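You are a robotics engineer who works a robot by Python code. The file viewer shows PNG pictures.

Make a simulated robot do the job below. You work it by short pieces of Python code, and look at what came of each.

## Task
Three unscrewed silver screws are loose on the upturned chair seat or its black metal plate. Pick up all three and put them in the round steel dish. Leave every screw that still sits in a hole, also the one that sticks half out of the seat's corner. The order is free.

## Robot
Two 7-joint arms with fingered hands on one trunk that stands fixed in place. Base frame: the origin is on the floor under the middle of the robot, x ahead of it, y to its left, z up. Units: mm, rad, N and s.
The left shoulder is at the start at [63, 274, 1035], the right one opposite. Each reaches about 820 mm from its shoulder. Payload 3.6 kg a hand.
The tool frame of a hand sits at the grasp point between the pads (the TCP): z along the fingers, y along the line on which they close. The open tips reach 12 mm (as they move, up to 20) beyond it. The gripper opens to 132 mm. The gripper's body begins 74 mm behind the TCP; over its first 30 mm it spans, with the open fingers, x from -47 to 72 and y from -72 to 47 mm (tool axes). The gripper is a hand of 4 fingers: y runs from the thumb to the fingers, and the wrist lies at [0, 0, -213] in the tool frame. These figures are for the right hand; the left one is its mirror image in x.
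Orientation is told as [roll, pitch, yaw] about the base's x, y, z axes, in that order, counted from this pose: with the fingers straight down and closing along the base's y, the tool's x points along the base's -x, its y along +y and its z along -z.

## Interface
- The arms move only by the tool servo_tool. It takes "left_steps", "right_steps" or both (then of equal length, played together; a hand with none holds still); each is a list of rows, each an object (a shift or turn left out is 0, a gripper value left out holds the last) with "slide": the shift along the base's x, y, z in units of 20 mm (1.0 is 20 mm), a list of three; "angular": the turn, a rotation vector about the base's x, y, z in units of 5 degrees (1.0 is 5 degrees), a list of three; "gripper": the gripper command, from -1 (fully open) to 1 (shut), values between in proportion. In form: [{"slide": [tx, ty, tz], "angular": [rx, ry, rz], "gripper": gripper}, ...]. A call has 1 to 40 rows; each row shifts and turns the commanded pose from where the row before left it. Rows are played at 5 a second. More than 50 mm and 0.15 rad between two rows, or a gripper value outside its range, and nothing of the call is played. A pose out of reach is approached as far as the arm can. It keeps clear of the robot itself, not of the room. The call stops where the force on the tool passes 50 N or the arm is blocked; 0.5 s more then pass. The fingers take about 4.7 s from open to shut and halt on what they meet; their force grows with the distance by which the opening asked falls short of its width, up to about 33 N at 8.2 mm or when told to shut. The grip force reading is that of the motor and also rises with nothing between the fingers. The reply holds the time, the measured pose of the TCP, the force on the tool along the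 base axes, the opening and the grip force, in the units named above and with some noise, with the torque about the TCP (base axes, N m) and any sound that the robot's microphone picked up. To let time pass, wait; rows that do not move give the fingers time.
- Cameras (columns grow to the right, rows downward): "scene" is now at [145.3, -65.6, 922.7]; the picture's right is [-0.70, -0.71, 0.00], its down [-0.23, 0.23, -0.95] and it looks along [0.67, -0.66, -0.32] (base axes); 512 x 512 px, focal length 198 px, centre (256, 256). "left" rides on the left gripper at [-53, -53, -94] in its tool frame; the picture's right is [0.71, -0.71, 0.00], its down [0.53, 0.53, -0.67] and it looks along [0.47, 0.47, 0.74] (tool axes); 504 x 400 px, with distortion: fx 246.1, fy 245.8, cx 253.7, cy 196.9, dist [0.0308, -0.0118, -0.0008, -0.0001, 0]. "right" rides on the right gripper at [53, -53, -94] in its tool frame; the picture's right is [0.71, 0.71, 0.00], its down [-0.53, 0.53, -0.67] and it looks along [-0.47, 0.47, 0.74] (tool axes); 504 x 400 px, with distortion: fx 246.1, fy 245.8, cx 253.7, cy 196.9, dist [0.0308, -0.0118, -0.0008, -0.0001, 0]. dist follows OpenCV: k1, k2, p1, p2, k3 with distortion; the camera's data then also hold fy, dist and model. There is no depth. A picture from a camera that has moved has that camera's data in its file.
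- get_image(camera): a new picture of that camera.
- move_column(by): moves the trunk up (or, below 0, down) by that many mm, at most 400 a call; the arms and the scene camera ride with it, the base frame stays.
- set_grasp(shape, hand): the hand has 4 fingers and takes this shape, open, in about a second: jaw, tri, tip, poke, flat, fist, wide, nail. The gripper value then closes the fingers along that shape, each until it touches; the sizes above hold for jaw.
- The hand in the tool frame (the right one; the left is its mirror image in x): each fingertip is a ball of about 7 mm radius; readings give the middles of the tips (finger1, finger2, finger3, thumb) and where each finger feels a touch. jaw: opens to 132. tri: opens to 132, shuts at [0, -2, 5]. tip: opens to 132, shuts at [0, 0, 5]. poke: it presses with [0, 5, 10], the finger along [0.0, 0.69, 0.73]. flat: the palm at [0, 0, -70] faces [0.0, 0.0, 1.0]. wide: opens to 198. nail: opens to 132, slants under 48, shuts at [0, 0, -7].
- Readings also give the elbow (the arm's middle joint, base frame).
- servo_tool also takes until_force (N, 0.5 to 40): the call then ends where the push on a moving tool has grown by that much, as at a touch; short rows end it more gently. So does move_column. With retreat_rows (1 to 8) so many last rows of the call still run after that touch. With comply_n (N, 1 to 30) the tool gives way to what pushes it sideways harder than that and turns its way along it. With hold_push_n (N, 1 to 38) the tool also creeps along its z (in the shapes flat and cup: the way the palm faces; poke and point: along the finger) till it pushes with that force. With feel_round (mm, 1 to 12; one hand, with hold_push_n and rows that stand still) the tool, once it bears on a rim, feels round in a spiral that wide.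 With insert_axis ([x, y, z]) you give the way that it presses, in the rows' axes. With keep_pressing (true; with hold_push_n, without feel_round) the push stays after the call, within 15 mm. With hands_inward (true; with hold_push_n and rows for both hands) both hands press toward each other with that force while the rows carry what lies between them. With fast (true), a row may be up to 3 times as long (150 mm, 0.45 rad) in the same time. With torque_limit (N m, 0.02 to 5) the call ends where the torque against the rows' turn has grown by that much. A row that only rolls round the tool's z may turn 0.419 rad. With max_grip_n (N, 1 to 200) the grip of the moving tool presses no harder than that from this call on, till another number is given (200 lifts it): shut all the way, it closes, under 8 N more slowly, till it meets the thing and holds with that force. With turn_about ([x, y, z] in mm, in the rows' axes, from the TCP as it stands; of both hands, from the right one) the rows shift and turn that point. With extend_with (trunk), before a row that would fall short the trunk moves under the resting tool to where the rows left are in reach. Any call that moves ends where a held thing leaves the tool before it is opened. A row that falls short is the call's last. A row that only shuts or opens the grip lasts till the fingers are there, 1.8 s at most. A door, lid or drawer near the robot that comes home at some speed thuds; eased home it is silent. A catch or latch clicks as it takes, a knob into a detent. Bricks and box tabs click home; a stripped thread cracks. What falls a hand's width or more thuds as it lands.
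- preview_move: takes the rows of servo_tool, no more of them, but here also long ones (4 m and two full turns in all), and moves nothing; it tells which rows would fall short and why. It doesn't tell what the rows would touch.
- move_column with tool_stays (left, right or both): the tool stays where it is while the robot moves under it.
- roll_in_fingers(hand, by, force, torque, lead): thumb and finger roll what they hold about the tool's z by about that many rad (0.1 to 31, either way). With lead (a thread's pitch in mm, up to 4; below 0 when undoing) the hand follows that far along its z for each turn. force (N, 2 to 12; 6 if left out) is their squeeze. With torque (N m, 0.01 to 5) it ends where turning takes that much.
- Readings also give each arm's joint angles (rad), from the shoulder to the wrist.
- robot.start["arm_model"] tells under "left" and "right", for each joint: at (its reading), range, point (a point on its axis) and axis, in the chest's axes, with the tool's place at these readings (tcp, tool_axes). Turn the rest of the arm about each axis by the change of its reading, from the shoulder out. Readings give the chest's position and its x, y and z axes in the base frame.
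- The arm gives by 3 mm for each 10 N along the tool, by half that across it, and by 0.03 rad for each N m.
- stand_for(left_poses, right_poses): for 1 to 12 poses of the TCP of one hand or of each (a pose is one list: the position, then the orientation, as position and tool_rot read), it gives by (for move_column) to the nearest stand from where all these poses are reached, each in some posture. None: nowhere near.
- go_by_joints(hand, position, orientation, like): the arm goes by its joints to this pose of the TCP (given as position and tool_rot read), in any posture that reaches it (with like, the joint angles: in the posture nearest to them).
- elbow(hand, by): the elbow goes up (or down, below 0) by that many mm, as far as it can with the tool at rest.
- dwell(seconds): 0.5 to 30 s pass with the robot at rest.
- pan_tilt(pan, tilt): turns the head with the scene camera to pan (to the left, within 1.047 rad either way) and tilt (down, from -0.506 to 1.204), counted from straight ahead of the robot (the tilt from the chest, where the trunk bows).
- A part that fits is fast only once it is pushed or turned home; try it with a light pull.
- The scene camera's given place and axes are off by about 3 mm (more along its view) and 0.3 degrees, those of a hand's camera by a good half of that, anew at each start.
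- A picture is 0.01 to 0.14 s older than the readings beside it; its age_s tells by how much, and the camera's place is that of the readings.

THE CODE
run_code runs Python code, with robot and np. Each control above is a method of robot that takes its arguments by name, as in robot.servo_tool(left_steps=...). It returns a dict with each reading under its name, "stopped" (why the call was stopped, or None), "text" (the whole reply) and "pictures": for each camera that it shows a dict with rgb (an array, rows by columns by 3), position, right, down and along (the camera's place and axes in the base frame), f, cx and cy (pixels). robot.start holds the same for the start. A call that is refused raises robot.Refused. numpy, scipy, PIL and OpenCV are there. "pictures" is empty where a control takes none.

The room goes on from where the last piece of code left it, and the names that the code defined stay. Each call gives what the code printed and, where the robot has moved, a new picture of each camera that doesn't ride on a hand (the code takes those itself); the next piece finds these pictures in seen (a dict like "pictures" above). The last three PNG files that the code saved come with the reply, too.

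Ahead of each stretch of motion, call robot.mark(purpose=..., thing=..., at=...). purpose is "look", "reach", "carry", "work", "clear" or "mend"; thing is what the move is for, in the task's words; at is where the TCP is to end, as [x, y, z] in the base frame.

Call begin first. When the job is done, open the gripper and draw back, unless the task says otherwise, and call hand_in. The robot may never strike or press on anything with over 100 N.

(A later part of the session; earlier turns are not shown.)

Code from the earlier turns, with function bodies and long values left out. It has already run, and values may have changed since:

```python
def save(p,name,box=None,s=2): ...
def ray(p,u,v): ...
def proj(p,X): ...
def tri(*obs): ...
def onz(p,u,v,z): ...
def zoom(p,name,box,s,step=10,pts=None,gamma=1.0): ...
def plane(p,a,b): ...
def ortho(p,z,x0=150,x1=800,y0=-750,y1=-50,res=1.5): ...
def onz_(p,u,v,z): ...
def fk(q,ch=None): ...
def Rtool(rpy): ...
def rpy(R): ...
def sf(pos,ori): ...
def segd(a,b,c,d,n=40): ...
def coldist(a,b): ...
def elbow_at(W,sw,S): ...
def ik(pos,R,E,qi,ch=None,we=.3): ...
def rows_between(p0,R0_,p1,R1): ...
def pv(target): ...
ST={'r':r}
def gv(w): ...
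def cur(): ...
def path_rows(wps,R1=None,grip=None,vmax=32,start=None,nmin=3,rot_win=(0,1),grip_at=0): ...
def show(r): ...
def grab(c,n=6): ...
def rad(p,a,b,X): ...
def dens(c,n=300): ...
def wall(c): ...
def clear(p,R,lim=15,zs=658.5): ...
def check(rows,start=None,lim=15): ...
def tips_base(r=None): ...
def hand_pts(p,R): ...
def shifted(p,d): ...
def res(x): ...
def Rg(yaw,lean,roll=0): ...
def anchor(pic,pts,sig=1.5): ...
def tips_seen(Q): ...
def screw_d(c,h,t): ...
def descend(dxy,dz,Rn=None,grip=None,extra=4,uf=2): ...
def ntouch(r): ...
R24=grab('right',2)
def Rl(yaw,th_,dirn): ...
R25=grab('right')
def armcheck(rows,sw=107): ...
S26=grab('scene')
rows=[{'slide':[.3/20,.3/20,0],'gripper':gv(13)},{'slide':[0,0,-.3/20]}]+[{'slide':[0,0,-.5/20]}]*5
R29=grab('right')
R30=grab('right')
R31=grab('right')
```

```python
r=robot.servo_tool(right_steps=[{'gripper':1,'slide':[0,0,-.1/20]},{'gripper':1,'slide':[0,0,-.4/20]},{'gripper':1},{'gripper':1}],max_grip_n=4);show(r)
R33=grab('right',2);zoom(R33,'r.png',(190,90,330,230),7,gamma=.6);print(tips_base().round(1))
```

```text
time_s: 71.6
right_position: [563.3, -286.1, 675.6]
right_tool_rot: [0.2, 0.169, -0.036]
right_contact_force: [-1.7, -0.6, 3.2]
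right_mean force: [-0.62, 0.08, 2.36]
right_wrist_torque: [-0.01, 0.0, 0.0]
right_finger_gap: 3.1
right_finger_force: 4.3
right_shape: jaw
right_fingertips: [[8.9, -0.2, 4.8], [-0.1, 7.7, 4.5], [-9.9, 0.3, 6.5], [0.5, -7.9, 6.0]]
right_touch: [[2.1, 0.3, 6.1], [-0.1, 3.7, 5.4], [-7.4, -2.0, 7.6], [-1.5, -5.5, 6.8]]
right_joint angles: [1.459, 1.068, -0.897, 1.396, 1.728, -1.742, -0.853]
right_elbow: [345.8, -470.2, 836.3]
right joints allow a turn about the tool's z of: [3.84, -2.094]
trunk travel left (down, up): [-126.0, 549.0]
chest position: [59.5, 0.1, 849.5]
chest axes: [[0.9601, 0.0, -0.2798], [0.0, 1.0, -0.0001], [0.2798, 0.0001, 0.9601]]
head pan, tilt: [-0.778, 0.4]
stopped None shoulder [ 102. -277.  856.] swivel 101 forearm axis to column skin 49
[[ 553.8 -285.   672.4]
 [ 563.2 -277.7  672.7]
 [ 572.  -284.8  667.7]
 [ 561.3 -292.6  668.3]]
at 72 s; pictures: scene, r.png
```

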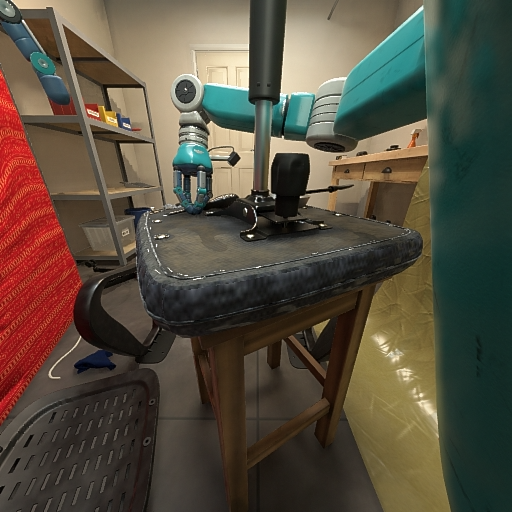

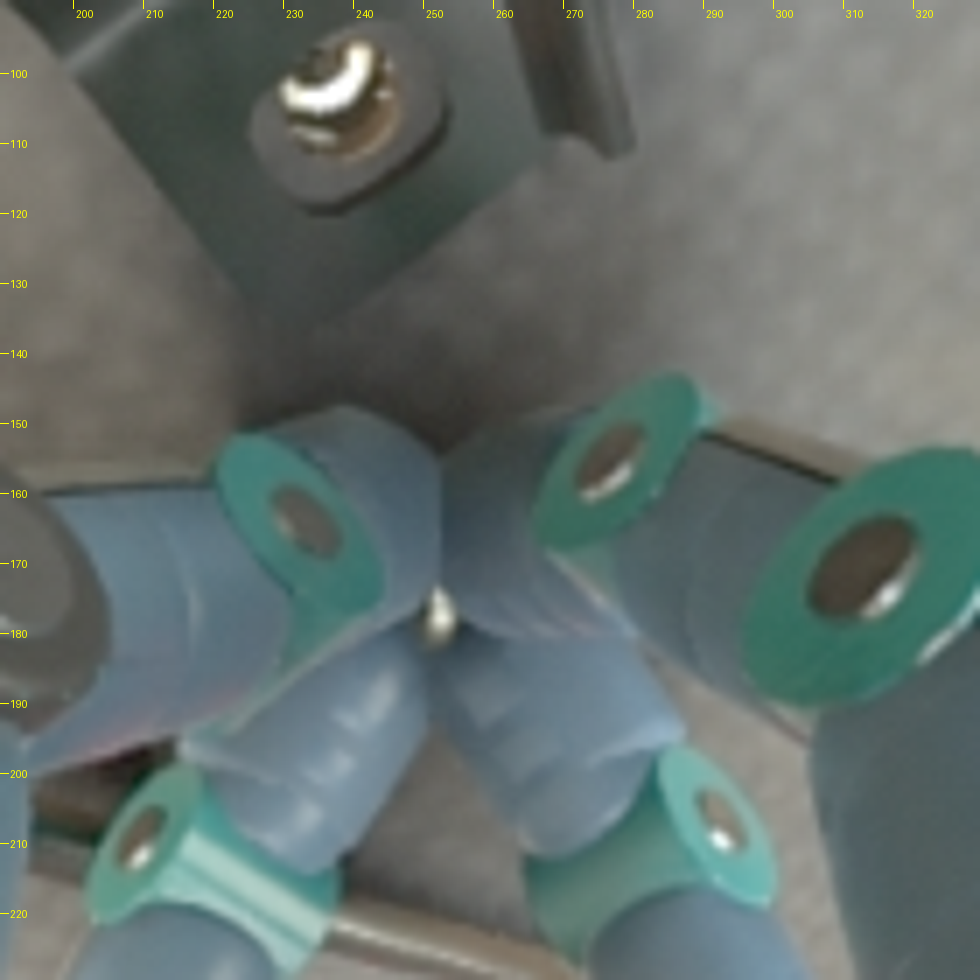

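```python
robot.mark(purpose='carry',thing='third loose silver screw',at=[495,-518,685])
show(robot.servo_tool(right_steps=[{'slide':[0,y/20,d/20]} for y,d in ((0,4),(-1,8),(-3,8))]))
R34=grab('right',2);zoom(R34,'r2.png',(190,90,330,230),7,gamma=.6)
print('screws in dish',onz(R24,265,116,668),onz(R24,310,124,665),onz(R25,214,35,668),onz(R25,176,47,665))
```

```text
time_s: 72.7
right_position: [562.9, -290.1, 694.0]
right_tool_rot: [0.2, 0.167, -0.036]
right_contact_force: [0.4, 0.3, 0.5]
right_wrist_torque: [-0.02, -0.02, 0.02]
right_finger_gap: 1.4
right_finger_force: 2.8
right_shape: jaw
right_fingertips: [[6.3, 0.0, 5.2], [-0.1, 7.7, 4.5], [-9.6, -0.2, 5.7], [0.2, -7.6, 5.1]]
right_touch: [-, -, [-5.4, -0.2, 8.4], [0.0, -3.0, 7.6]]
right_joint angles: [1.485, 1.082, -0.881, 1.393, 1.745, -1.778, -0.852]
right_elbow: [348.2, -472.7, 848.3]
right joints allow a turn about the tool's z of: [3.84, -2.094]
trunk travel left (down, up): [-126.0, 549.0]
chest position: [59.8, 0.1, 849.4]
chest axes: [[0.96, 0.0, -0.2802], [0.0, 1.0, 0.0001], [0.2802, -0.0001, 0.96]]
head pan, tilt: [-0.778, 0.4]
stopped None shoulder [ 103. -277.  857.] swivel 102 forearm axis to column skin 53
screws in dish [ 507.1 -547.3  668. ] [ 488.3 -533.6  665. ] [ 522.5 -527.8  668. ] [ 544.5 -534.   665. ]
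at 73 s; pictures: scene, r2.png
```

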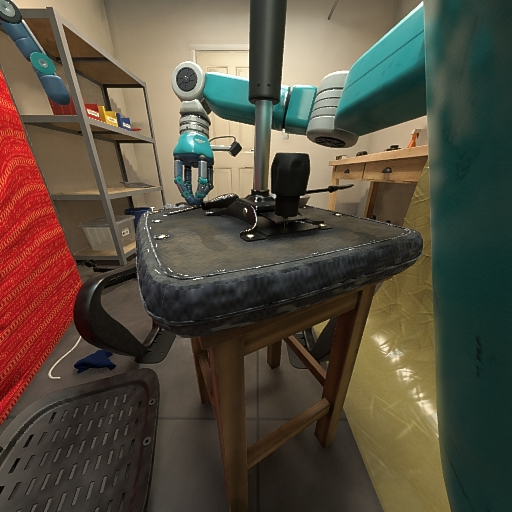

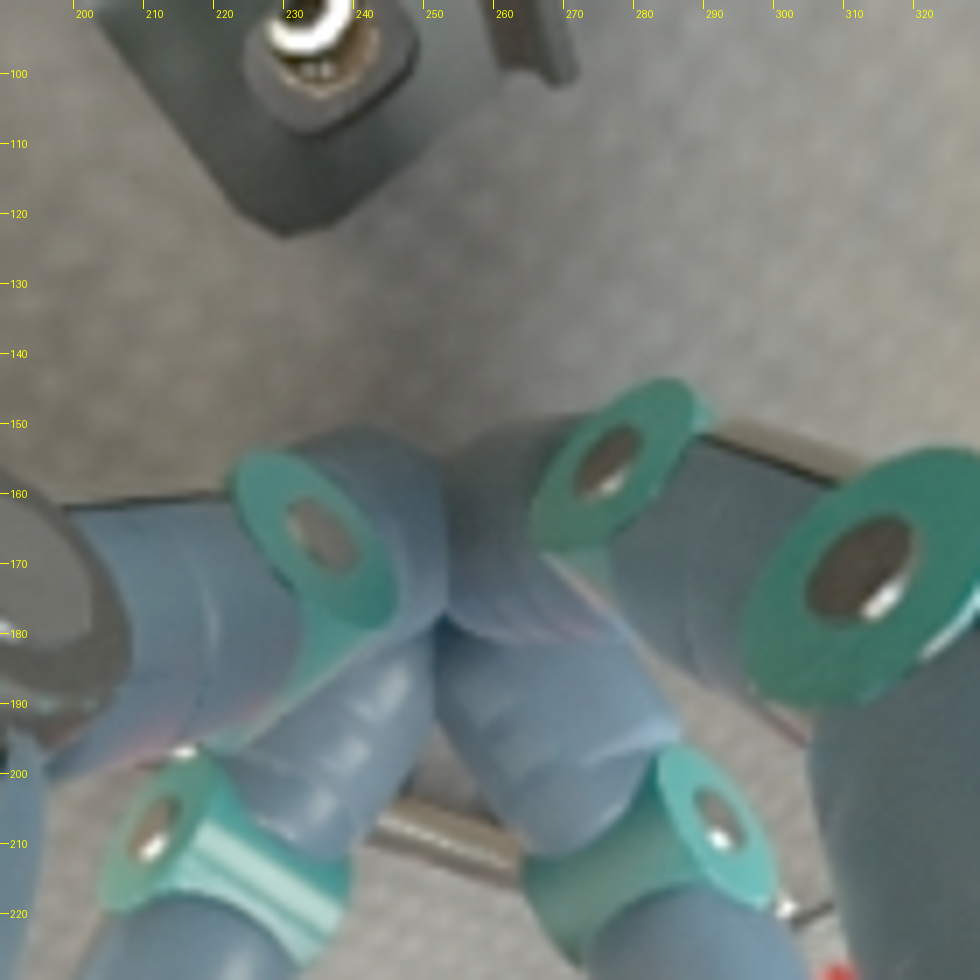

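```python
S34=grab('scene',4);zoom(S34,'s.png',(165,175,225,225),16,step=5,gamma=.6)
r=robot.get_image(camera='right');print(r['text']);save(r['pictures']['right'],'r.png')
zoom(S26,'s2.png',(165,175,225,225),16,step=5,gamma=.6)
```

```text
taken
at 73 s; pictures: s.png, r.png, s2.png
```

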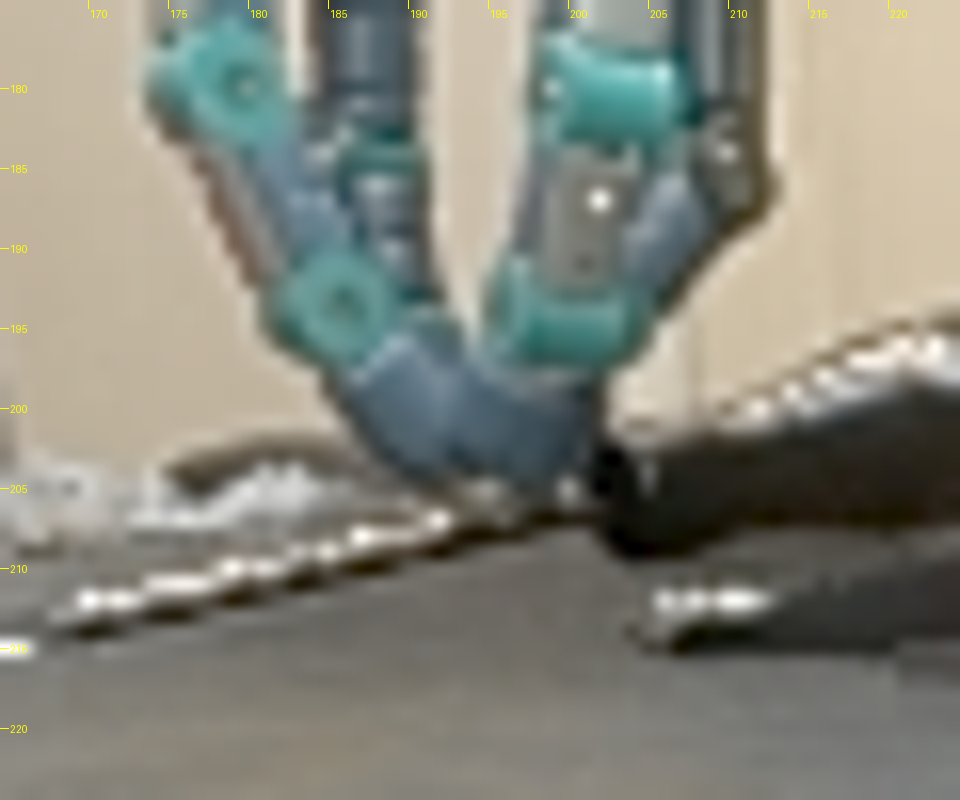

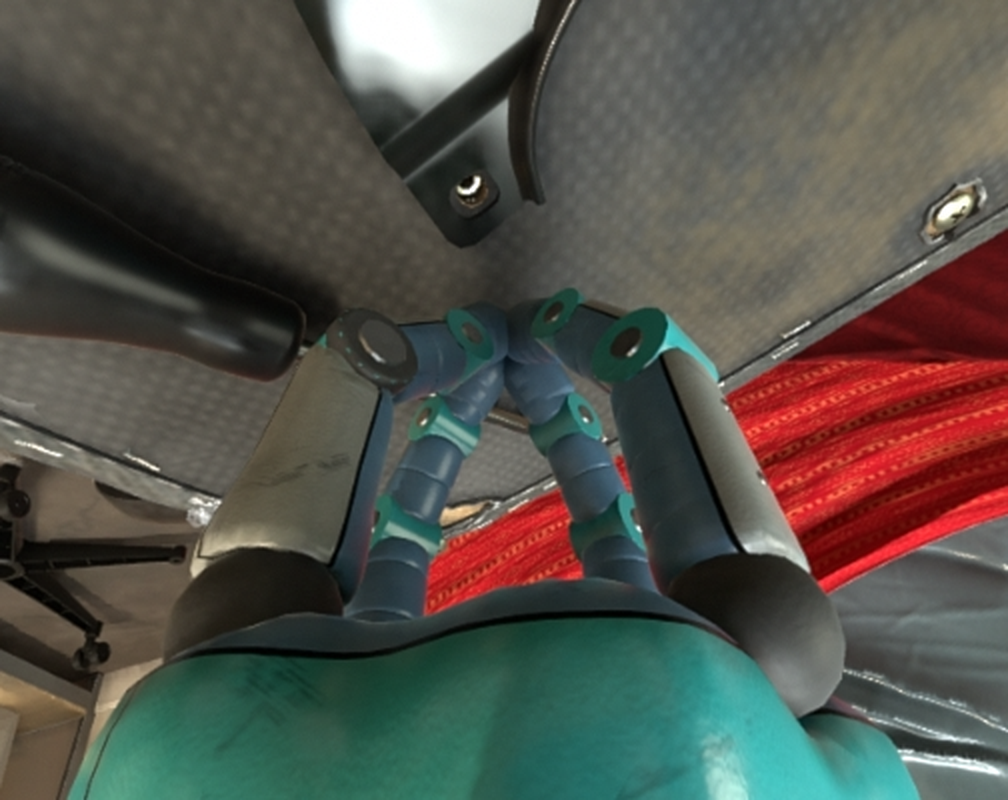

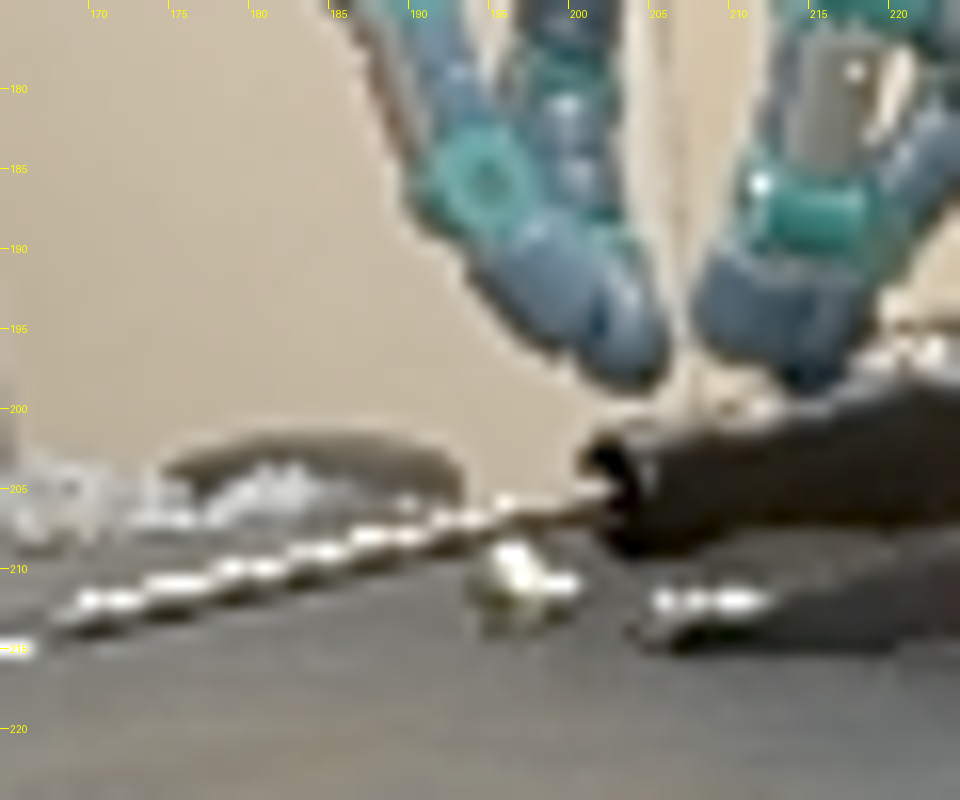

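```python
rows=path_rows([[555,-350,695],[545,-412,699]],R1=Rl(-2,5,-52),vmax=22,rot_win=(.2,1))
print(armcheck(rows,102))
show(robot.servo_tool(right_steps=rows))
R35=grab('right',2);save(R35,'r.png');S35=grab('scene',2);zoom(S35,'s.png',(170,150,290,230),8,step=10,gamma=.6)
```

```text
[(54, -1.78), (60, -1.79), (67, -1.79), (75, -1.8), (83, -1.81), (90, -1.81), (96, -1.81), (100, -1.81), (102, -1.81)]
time_s: 75.1
right_position: [544.6, -413.2, 700.4]
right_tool_rot: [0.067, 0.056, -0.033]
right_contact_force: [0.2, -0.3, -0.2]
right_wrist_torque: [0.02, 0.02, 0.0]
right_finger_gap: 1.8
right_finger_force: 2.2
right_shape: jaw
right_fingertips: [[5.3, 0.2, 3.7], [0.1, 6.6, 5.1], [-8.6, 0.5, 4.9], [0.2, -7.6, 5.1]]
right_touch: [-, -, [-6.5, -1.1, 9.0], -]
right_joint angles: [1.375, 1.337, -0.833, 1.484, 1.656, -1.763, -1.054]
right_elbow: [289.1, -526.9, 862.7]
right joints allow a turn about the tool's z of: [4.014, -1.92]
trunk travel left (down, up): [-126.0, 549.0]
chest position: [59.7, 0.0, 849.4]
chest axes: [[0.96, 0.0, -0.28], [0.0, 1.0, 0.0001], [0.28, -0.0001, 0.96]]
head pan, tilt: [-0.778, 0.4]
stopped None shoulder [ 102. -278.  855.] swivel 97 forearm axis to column skin 103
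at 75 s; pictures: scene, r.png, s.png
```

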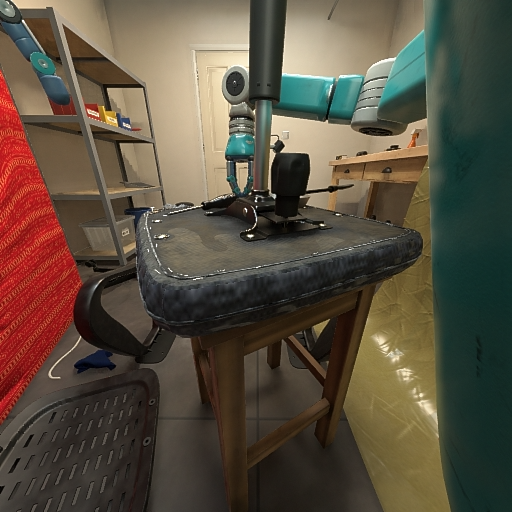

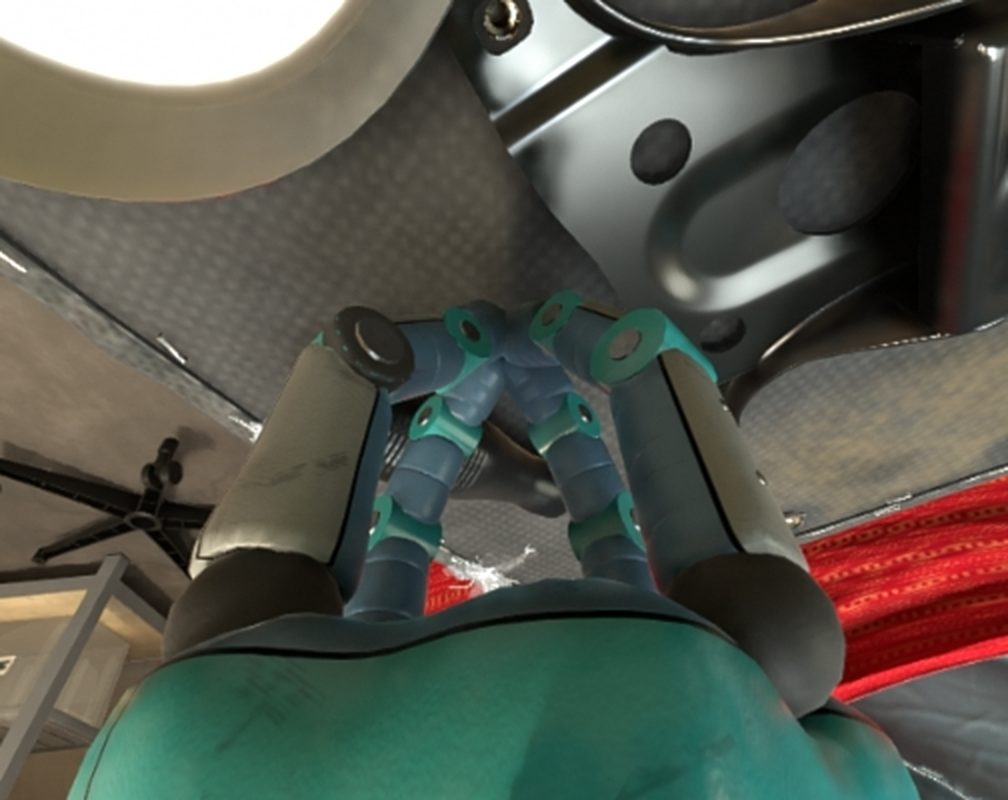

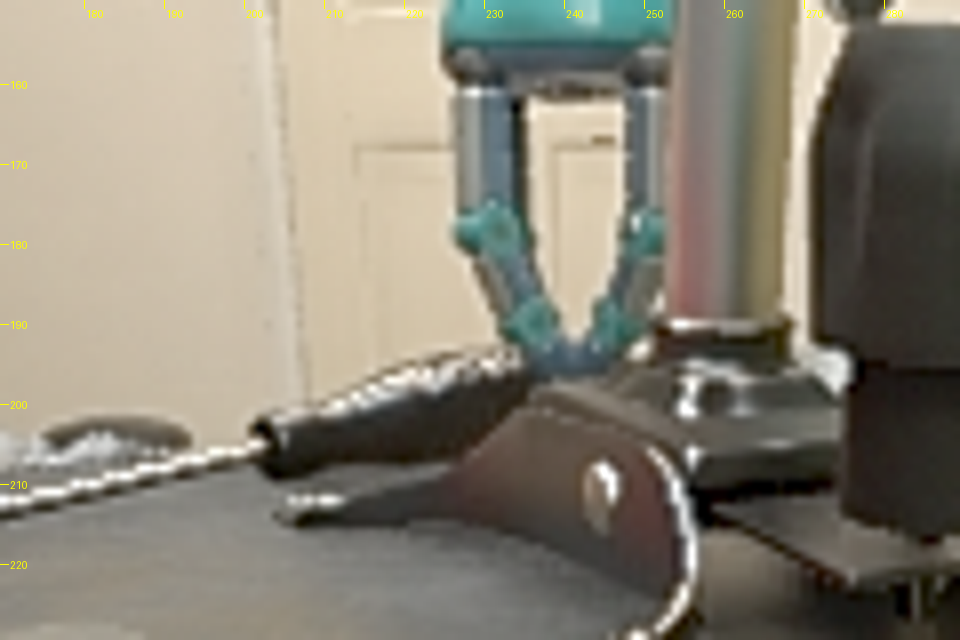

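```python
robot.mark(purpose='carry',thing='third loose silver screw',at=[502,-517,690])
rows=path_rows([[539,-438,726],[524,-482,732],[506,-511,712],[502,-517,690]],R1=Rl(0,3,-52),vmax=22)
print(armcheck(rows,97),robot.preview_move(right_steps=rows)['text'])
show(robot.servo_tool(right_steps=rows))
R36=grab('right',2);save(R36,'r.png')
```

```text
[(105, -1.76), (109, -1.77), (115, -1.79), (123, -1.8), (135, -1.81), (147, -1.81), (157, -1.8), (164, -1.79), (167, -1.77), (167, -1.75), (168, -1.75)] every row is in reach
right fingertips at the last pose, as now bent (base frame): [[496.0, -516.0, 685.0], [502.0, -509.0, 684.0], [510.0, -516.0, 684.0], [502.0, -523.0, 684.0]]
time_s: 77.6
right_position: [502.4, -515.4, 689.2]
right_tool_rot: [0.042, 0.032, 0.001]
right_contact_force: [-1.1, 0.6, 0.5]
right_wrist_torque: [0.02, 0.01, 0.01]
right_finger_gap: 1.8
right_finger_force: 3.1
right_shape: jaw
right_fingertips: [[5.3, 0.2, 3.7], [0.1, 6.6, 5.1], [-8.6, 0.5, 4.9], [0.2, -7.6, 5.1]]
right_touch: [-, -, [-6.3, -1.0, 8.5], -]
right_joint angles: [1.204, 1.585, -0.822, 1.494, 1.724, -1.642, -1.328]
right_elbow: [222.9, -563.9, 885.1]
right joints allow a turn about the tool's z of: [4.363, -1.571]
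trunk travel left (down, up): [-126.0, 549.0]
chest position: [59.5, 0.0, 849.8]
chest axes: [[0.9601, 0.0, -0.2795], [0.0, 1.0, 0.0001], [0.2795, -0.0001, 0.9601]]
head pan, tilt: [-0.778, 0.4]
stopped None shoulder [ 100. -279.  852.] swivel 88 forearm axis to column skin 167
at 78 s; pictures: scene, r.png
```

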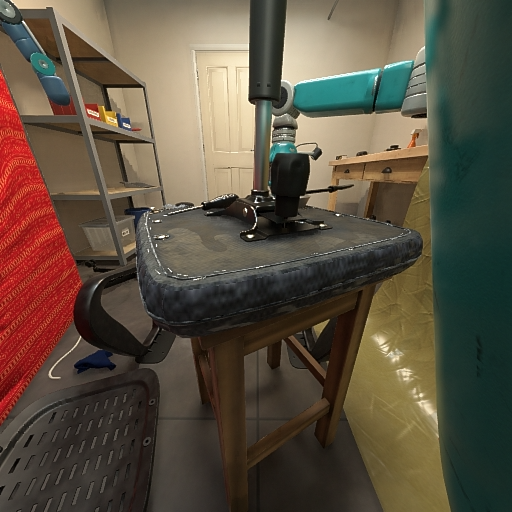

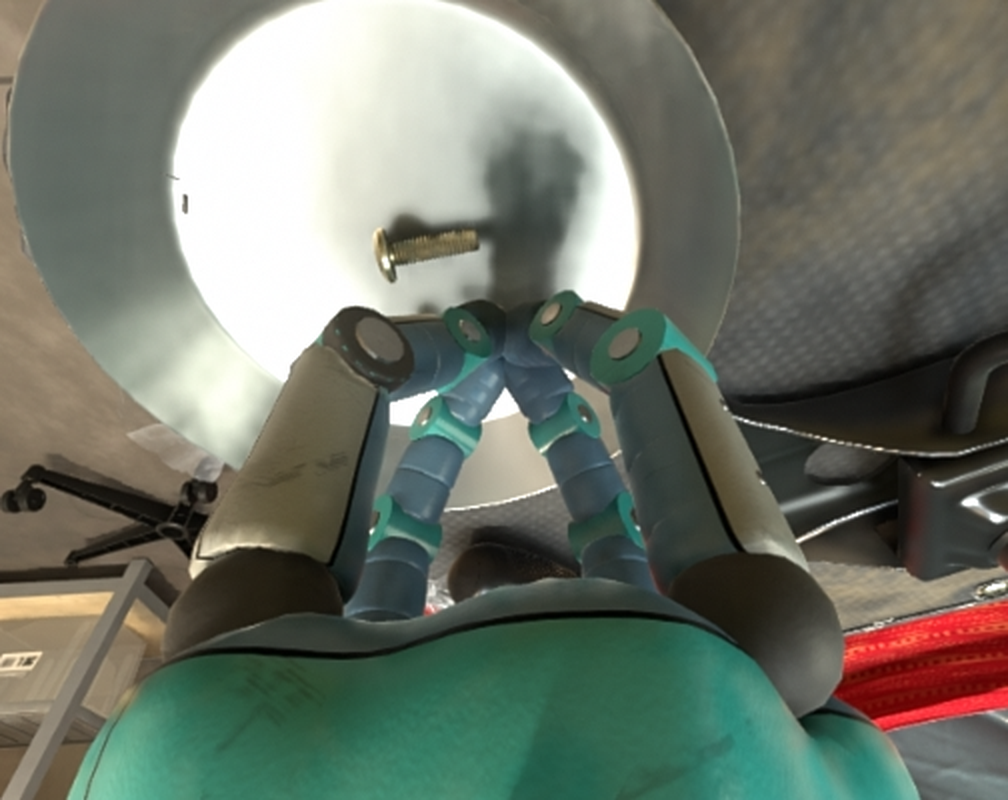

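```python
robot.mark(purpose='clear',thing='third loose silver screw',at=[478,-568,800])
r=robot.servo_tool(right_steps=[{'gripper':gv(20)}]);show(r)
R37=grab('right',2);save(R37,'r.png')
if ntouch(r)==0:
    rows=path_rows([[500,-522,735],[478,-568,800]],R1=Rl(0,0,0),vmax=12)
    z=cur()[0][2]
    for row in rows:
        if z>722: row['gripper']=-1
        z+=20*row['slide'][2]
    pv_=robot.preview_move(right_steps=rows)['text'];print(len(rows),pv_)
    if 'every row' in pv_:
        show(robot.servo_tool(right_steps=rows+[{'gripper':-1}],max_grip_n=200))
        R38=grab('right');save(R38,'r2.png')
```

```text
time_s: 78.6
right_position: [502.5, -515.5, 689.5]
right_tool_rot: [0.042, 0.032, -0.001]
right_contact_force: [-0.4, -0.3, -0.7]
right_mean force: [-0.1, 0.19, -0.07]
right_wrist_torque: [0.0, 0.02, 0.01]
right_finger_gap: 20.5
right_finger_force: 0.1
right_shape: jaw
right_fingertips: [[17.1, -0.4, 5.2], [0.2, 15.9, 5.1], [-15.8, -0.1, 4.5], [-0.1, -17.1, 4.8]]
right_joint angles: [1.206, 1.585, -0.822, 1.494, 1.724, -1.644, -1.326]
right_elbow: [221.8, -565.2, 886.8]
right joints allow a turn about the tool's z of: [4.363, -1.571]
trunk travel left (down, up): [-126.0, 549.0]
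chest position: [59.6, 0.0, 849.8]
chest axes: [[0.9601, 0.0, -0.2796], [0.0, 1.0, 0.0001], [0.2796, -0.0001, 0.9601]]
head pan, tilt: [-0.778, 0.4]
stopped None shoulder [ 100. -279.  852.] swivel 88 forearm axis to column skin 167
17 every row is in reach
right fingertips at the last pose, as now bent (base frame): [[461.0, -568.0, 795.0], [478.0, -552.0, 795.0], [494.0, -568.0, 795.0], [478.0, -585.0, 795.0]]
time_s: 82.3
right_position: [477.9, -566.8, 800.6]
right_tool_rot: [0.001, 0.005, 0.003]
right_contact_force: [0.7, 0.3, -0.5]
right_wrist_torque: [0.01, 0.01, -0.02]
right_finger_gap: 131.0
right_finger_force: 0.1
right_shape: jaw
right_fingertips: [[72.3, -0.1, 4.4], [0.6, 73.1, 4.7], [-73.2, 0.3, 4.3], [0.1, -72.7, 5.8]]
right_joint angles: [1.354, 1.684, -0.735, 1.368, 1.712, -1.888, -1.471]
right_elbow: [203.6, -566.7, 921.7]
right joints allow a turn about the tool's z of: [4.363, -1.396]
trunk travel left (down, up): [-126.0, 549.0]
chest position: [59.5, 0.1, 849.8]
chest axes: [[0.9601, 0.0, -0.2795], [0.0, 1.0, 0.0001], [0.2795, 0.0, 0.9601]]
head pan, tilt: [-0.778, 0.4]
stopped None shoulder [ 101. -278.  855.] swivel 96 forearm axis to column skin 203
at 82 s; pictures: scene, r.png, r2.png
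```

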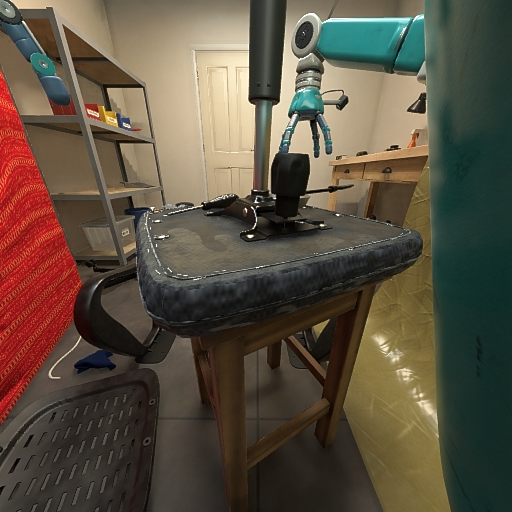

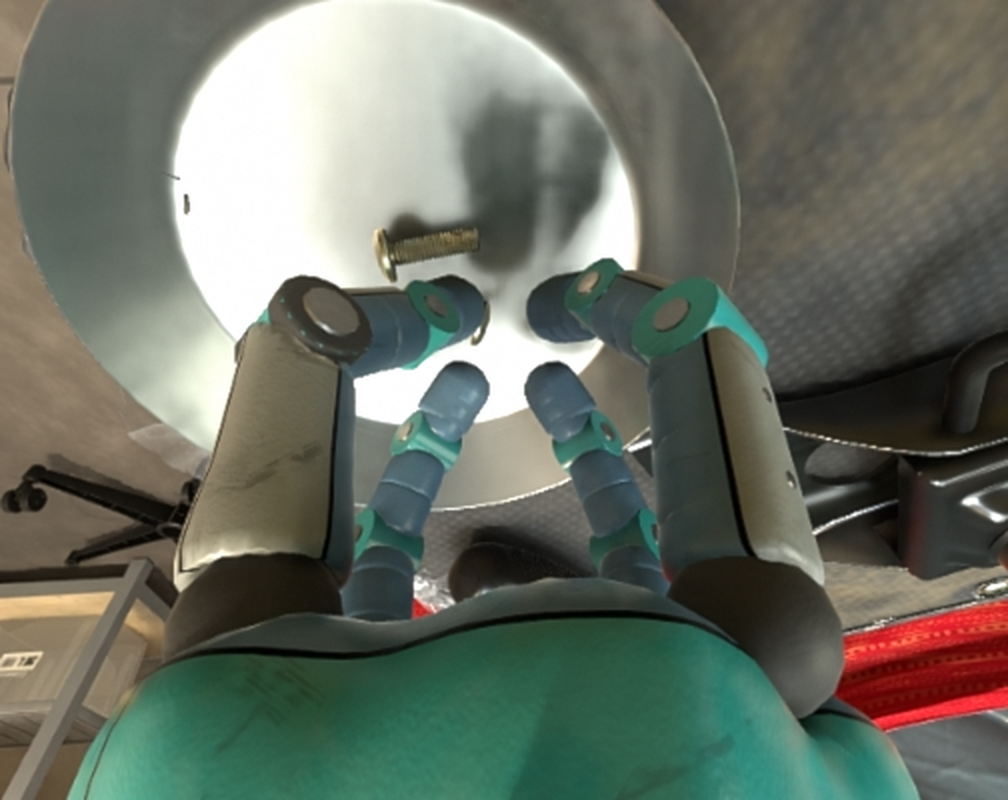

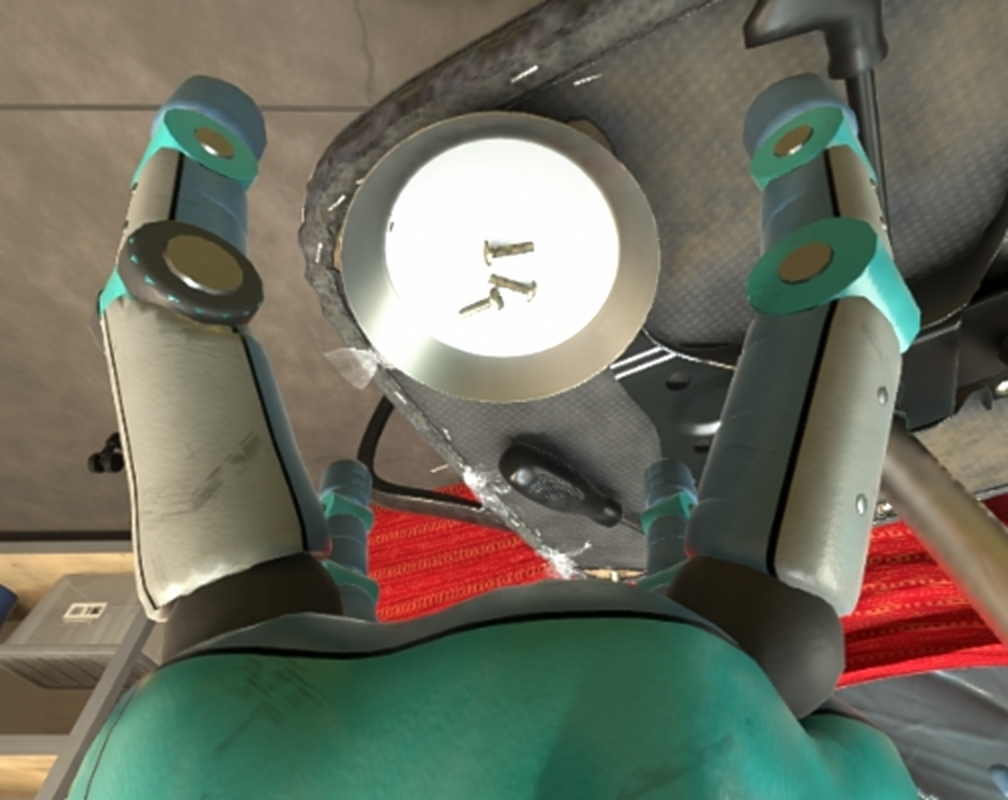

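Request:
hand_in()

```text
Handed in.
```

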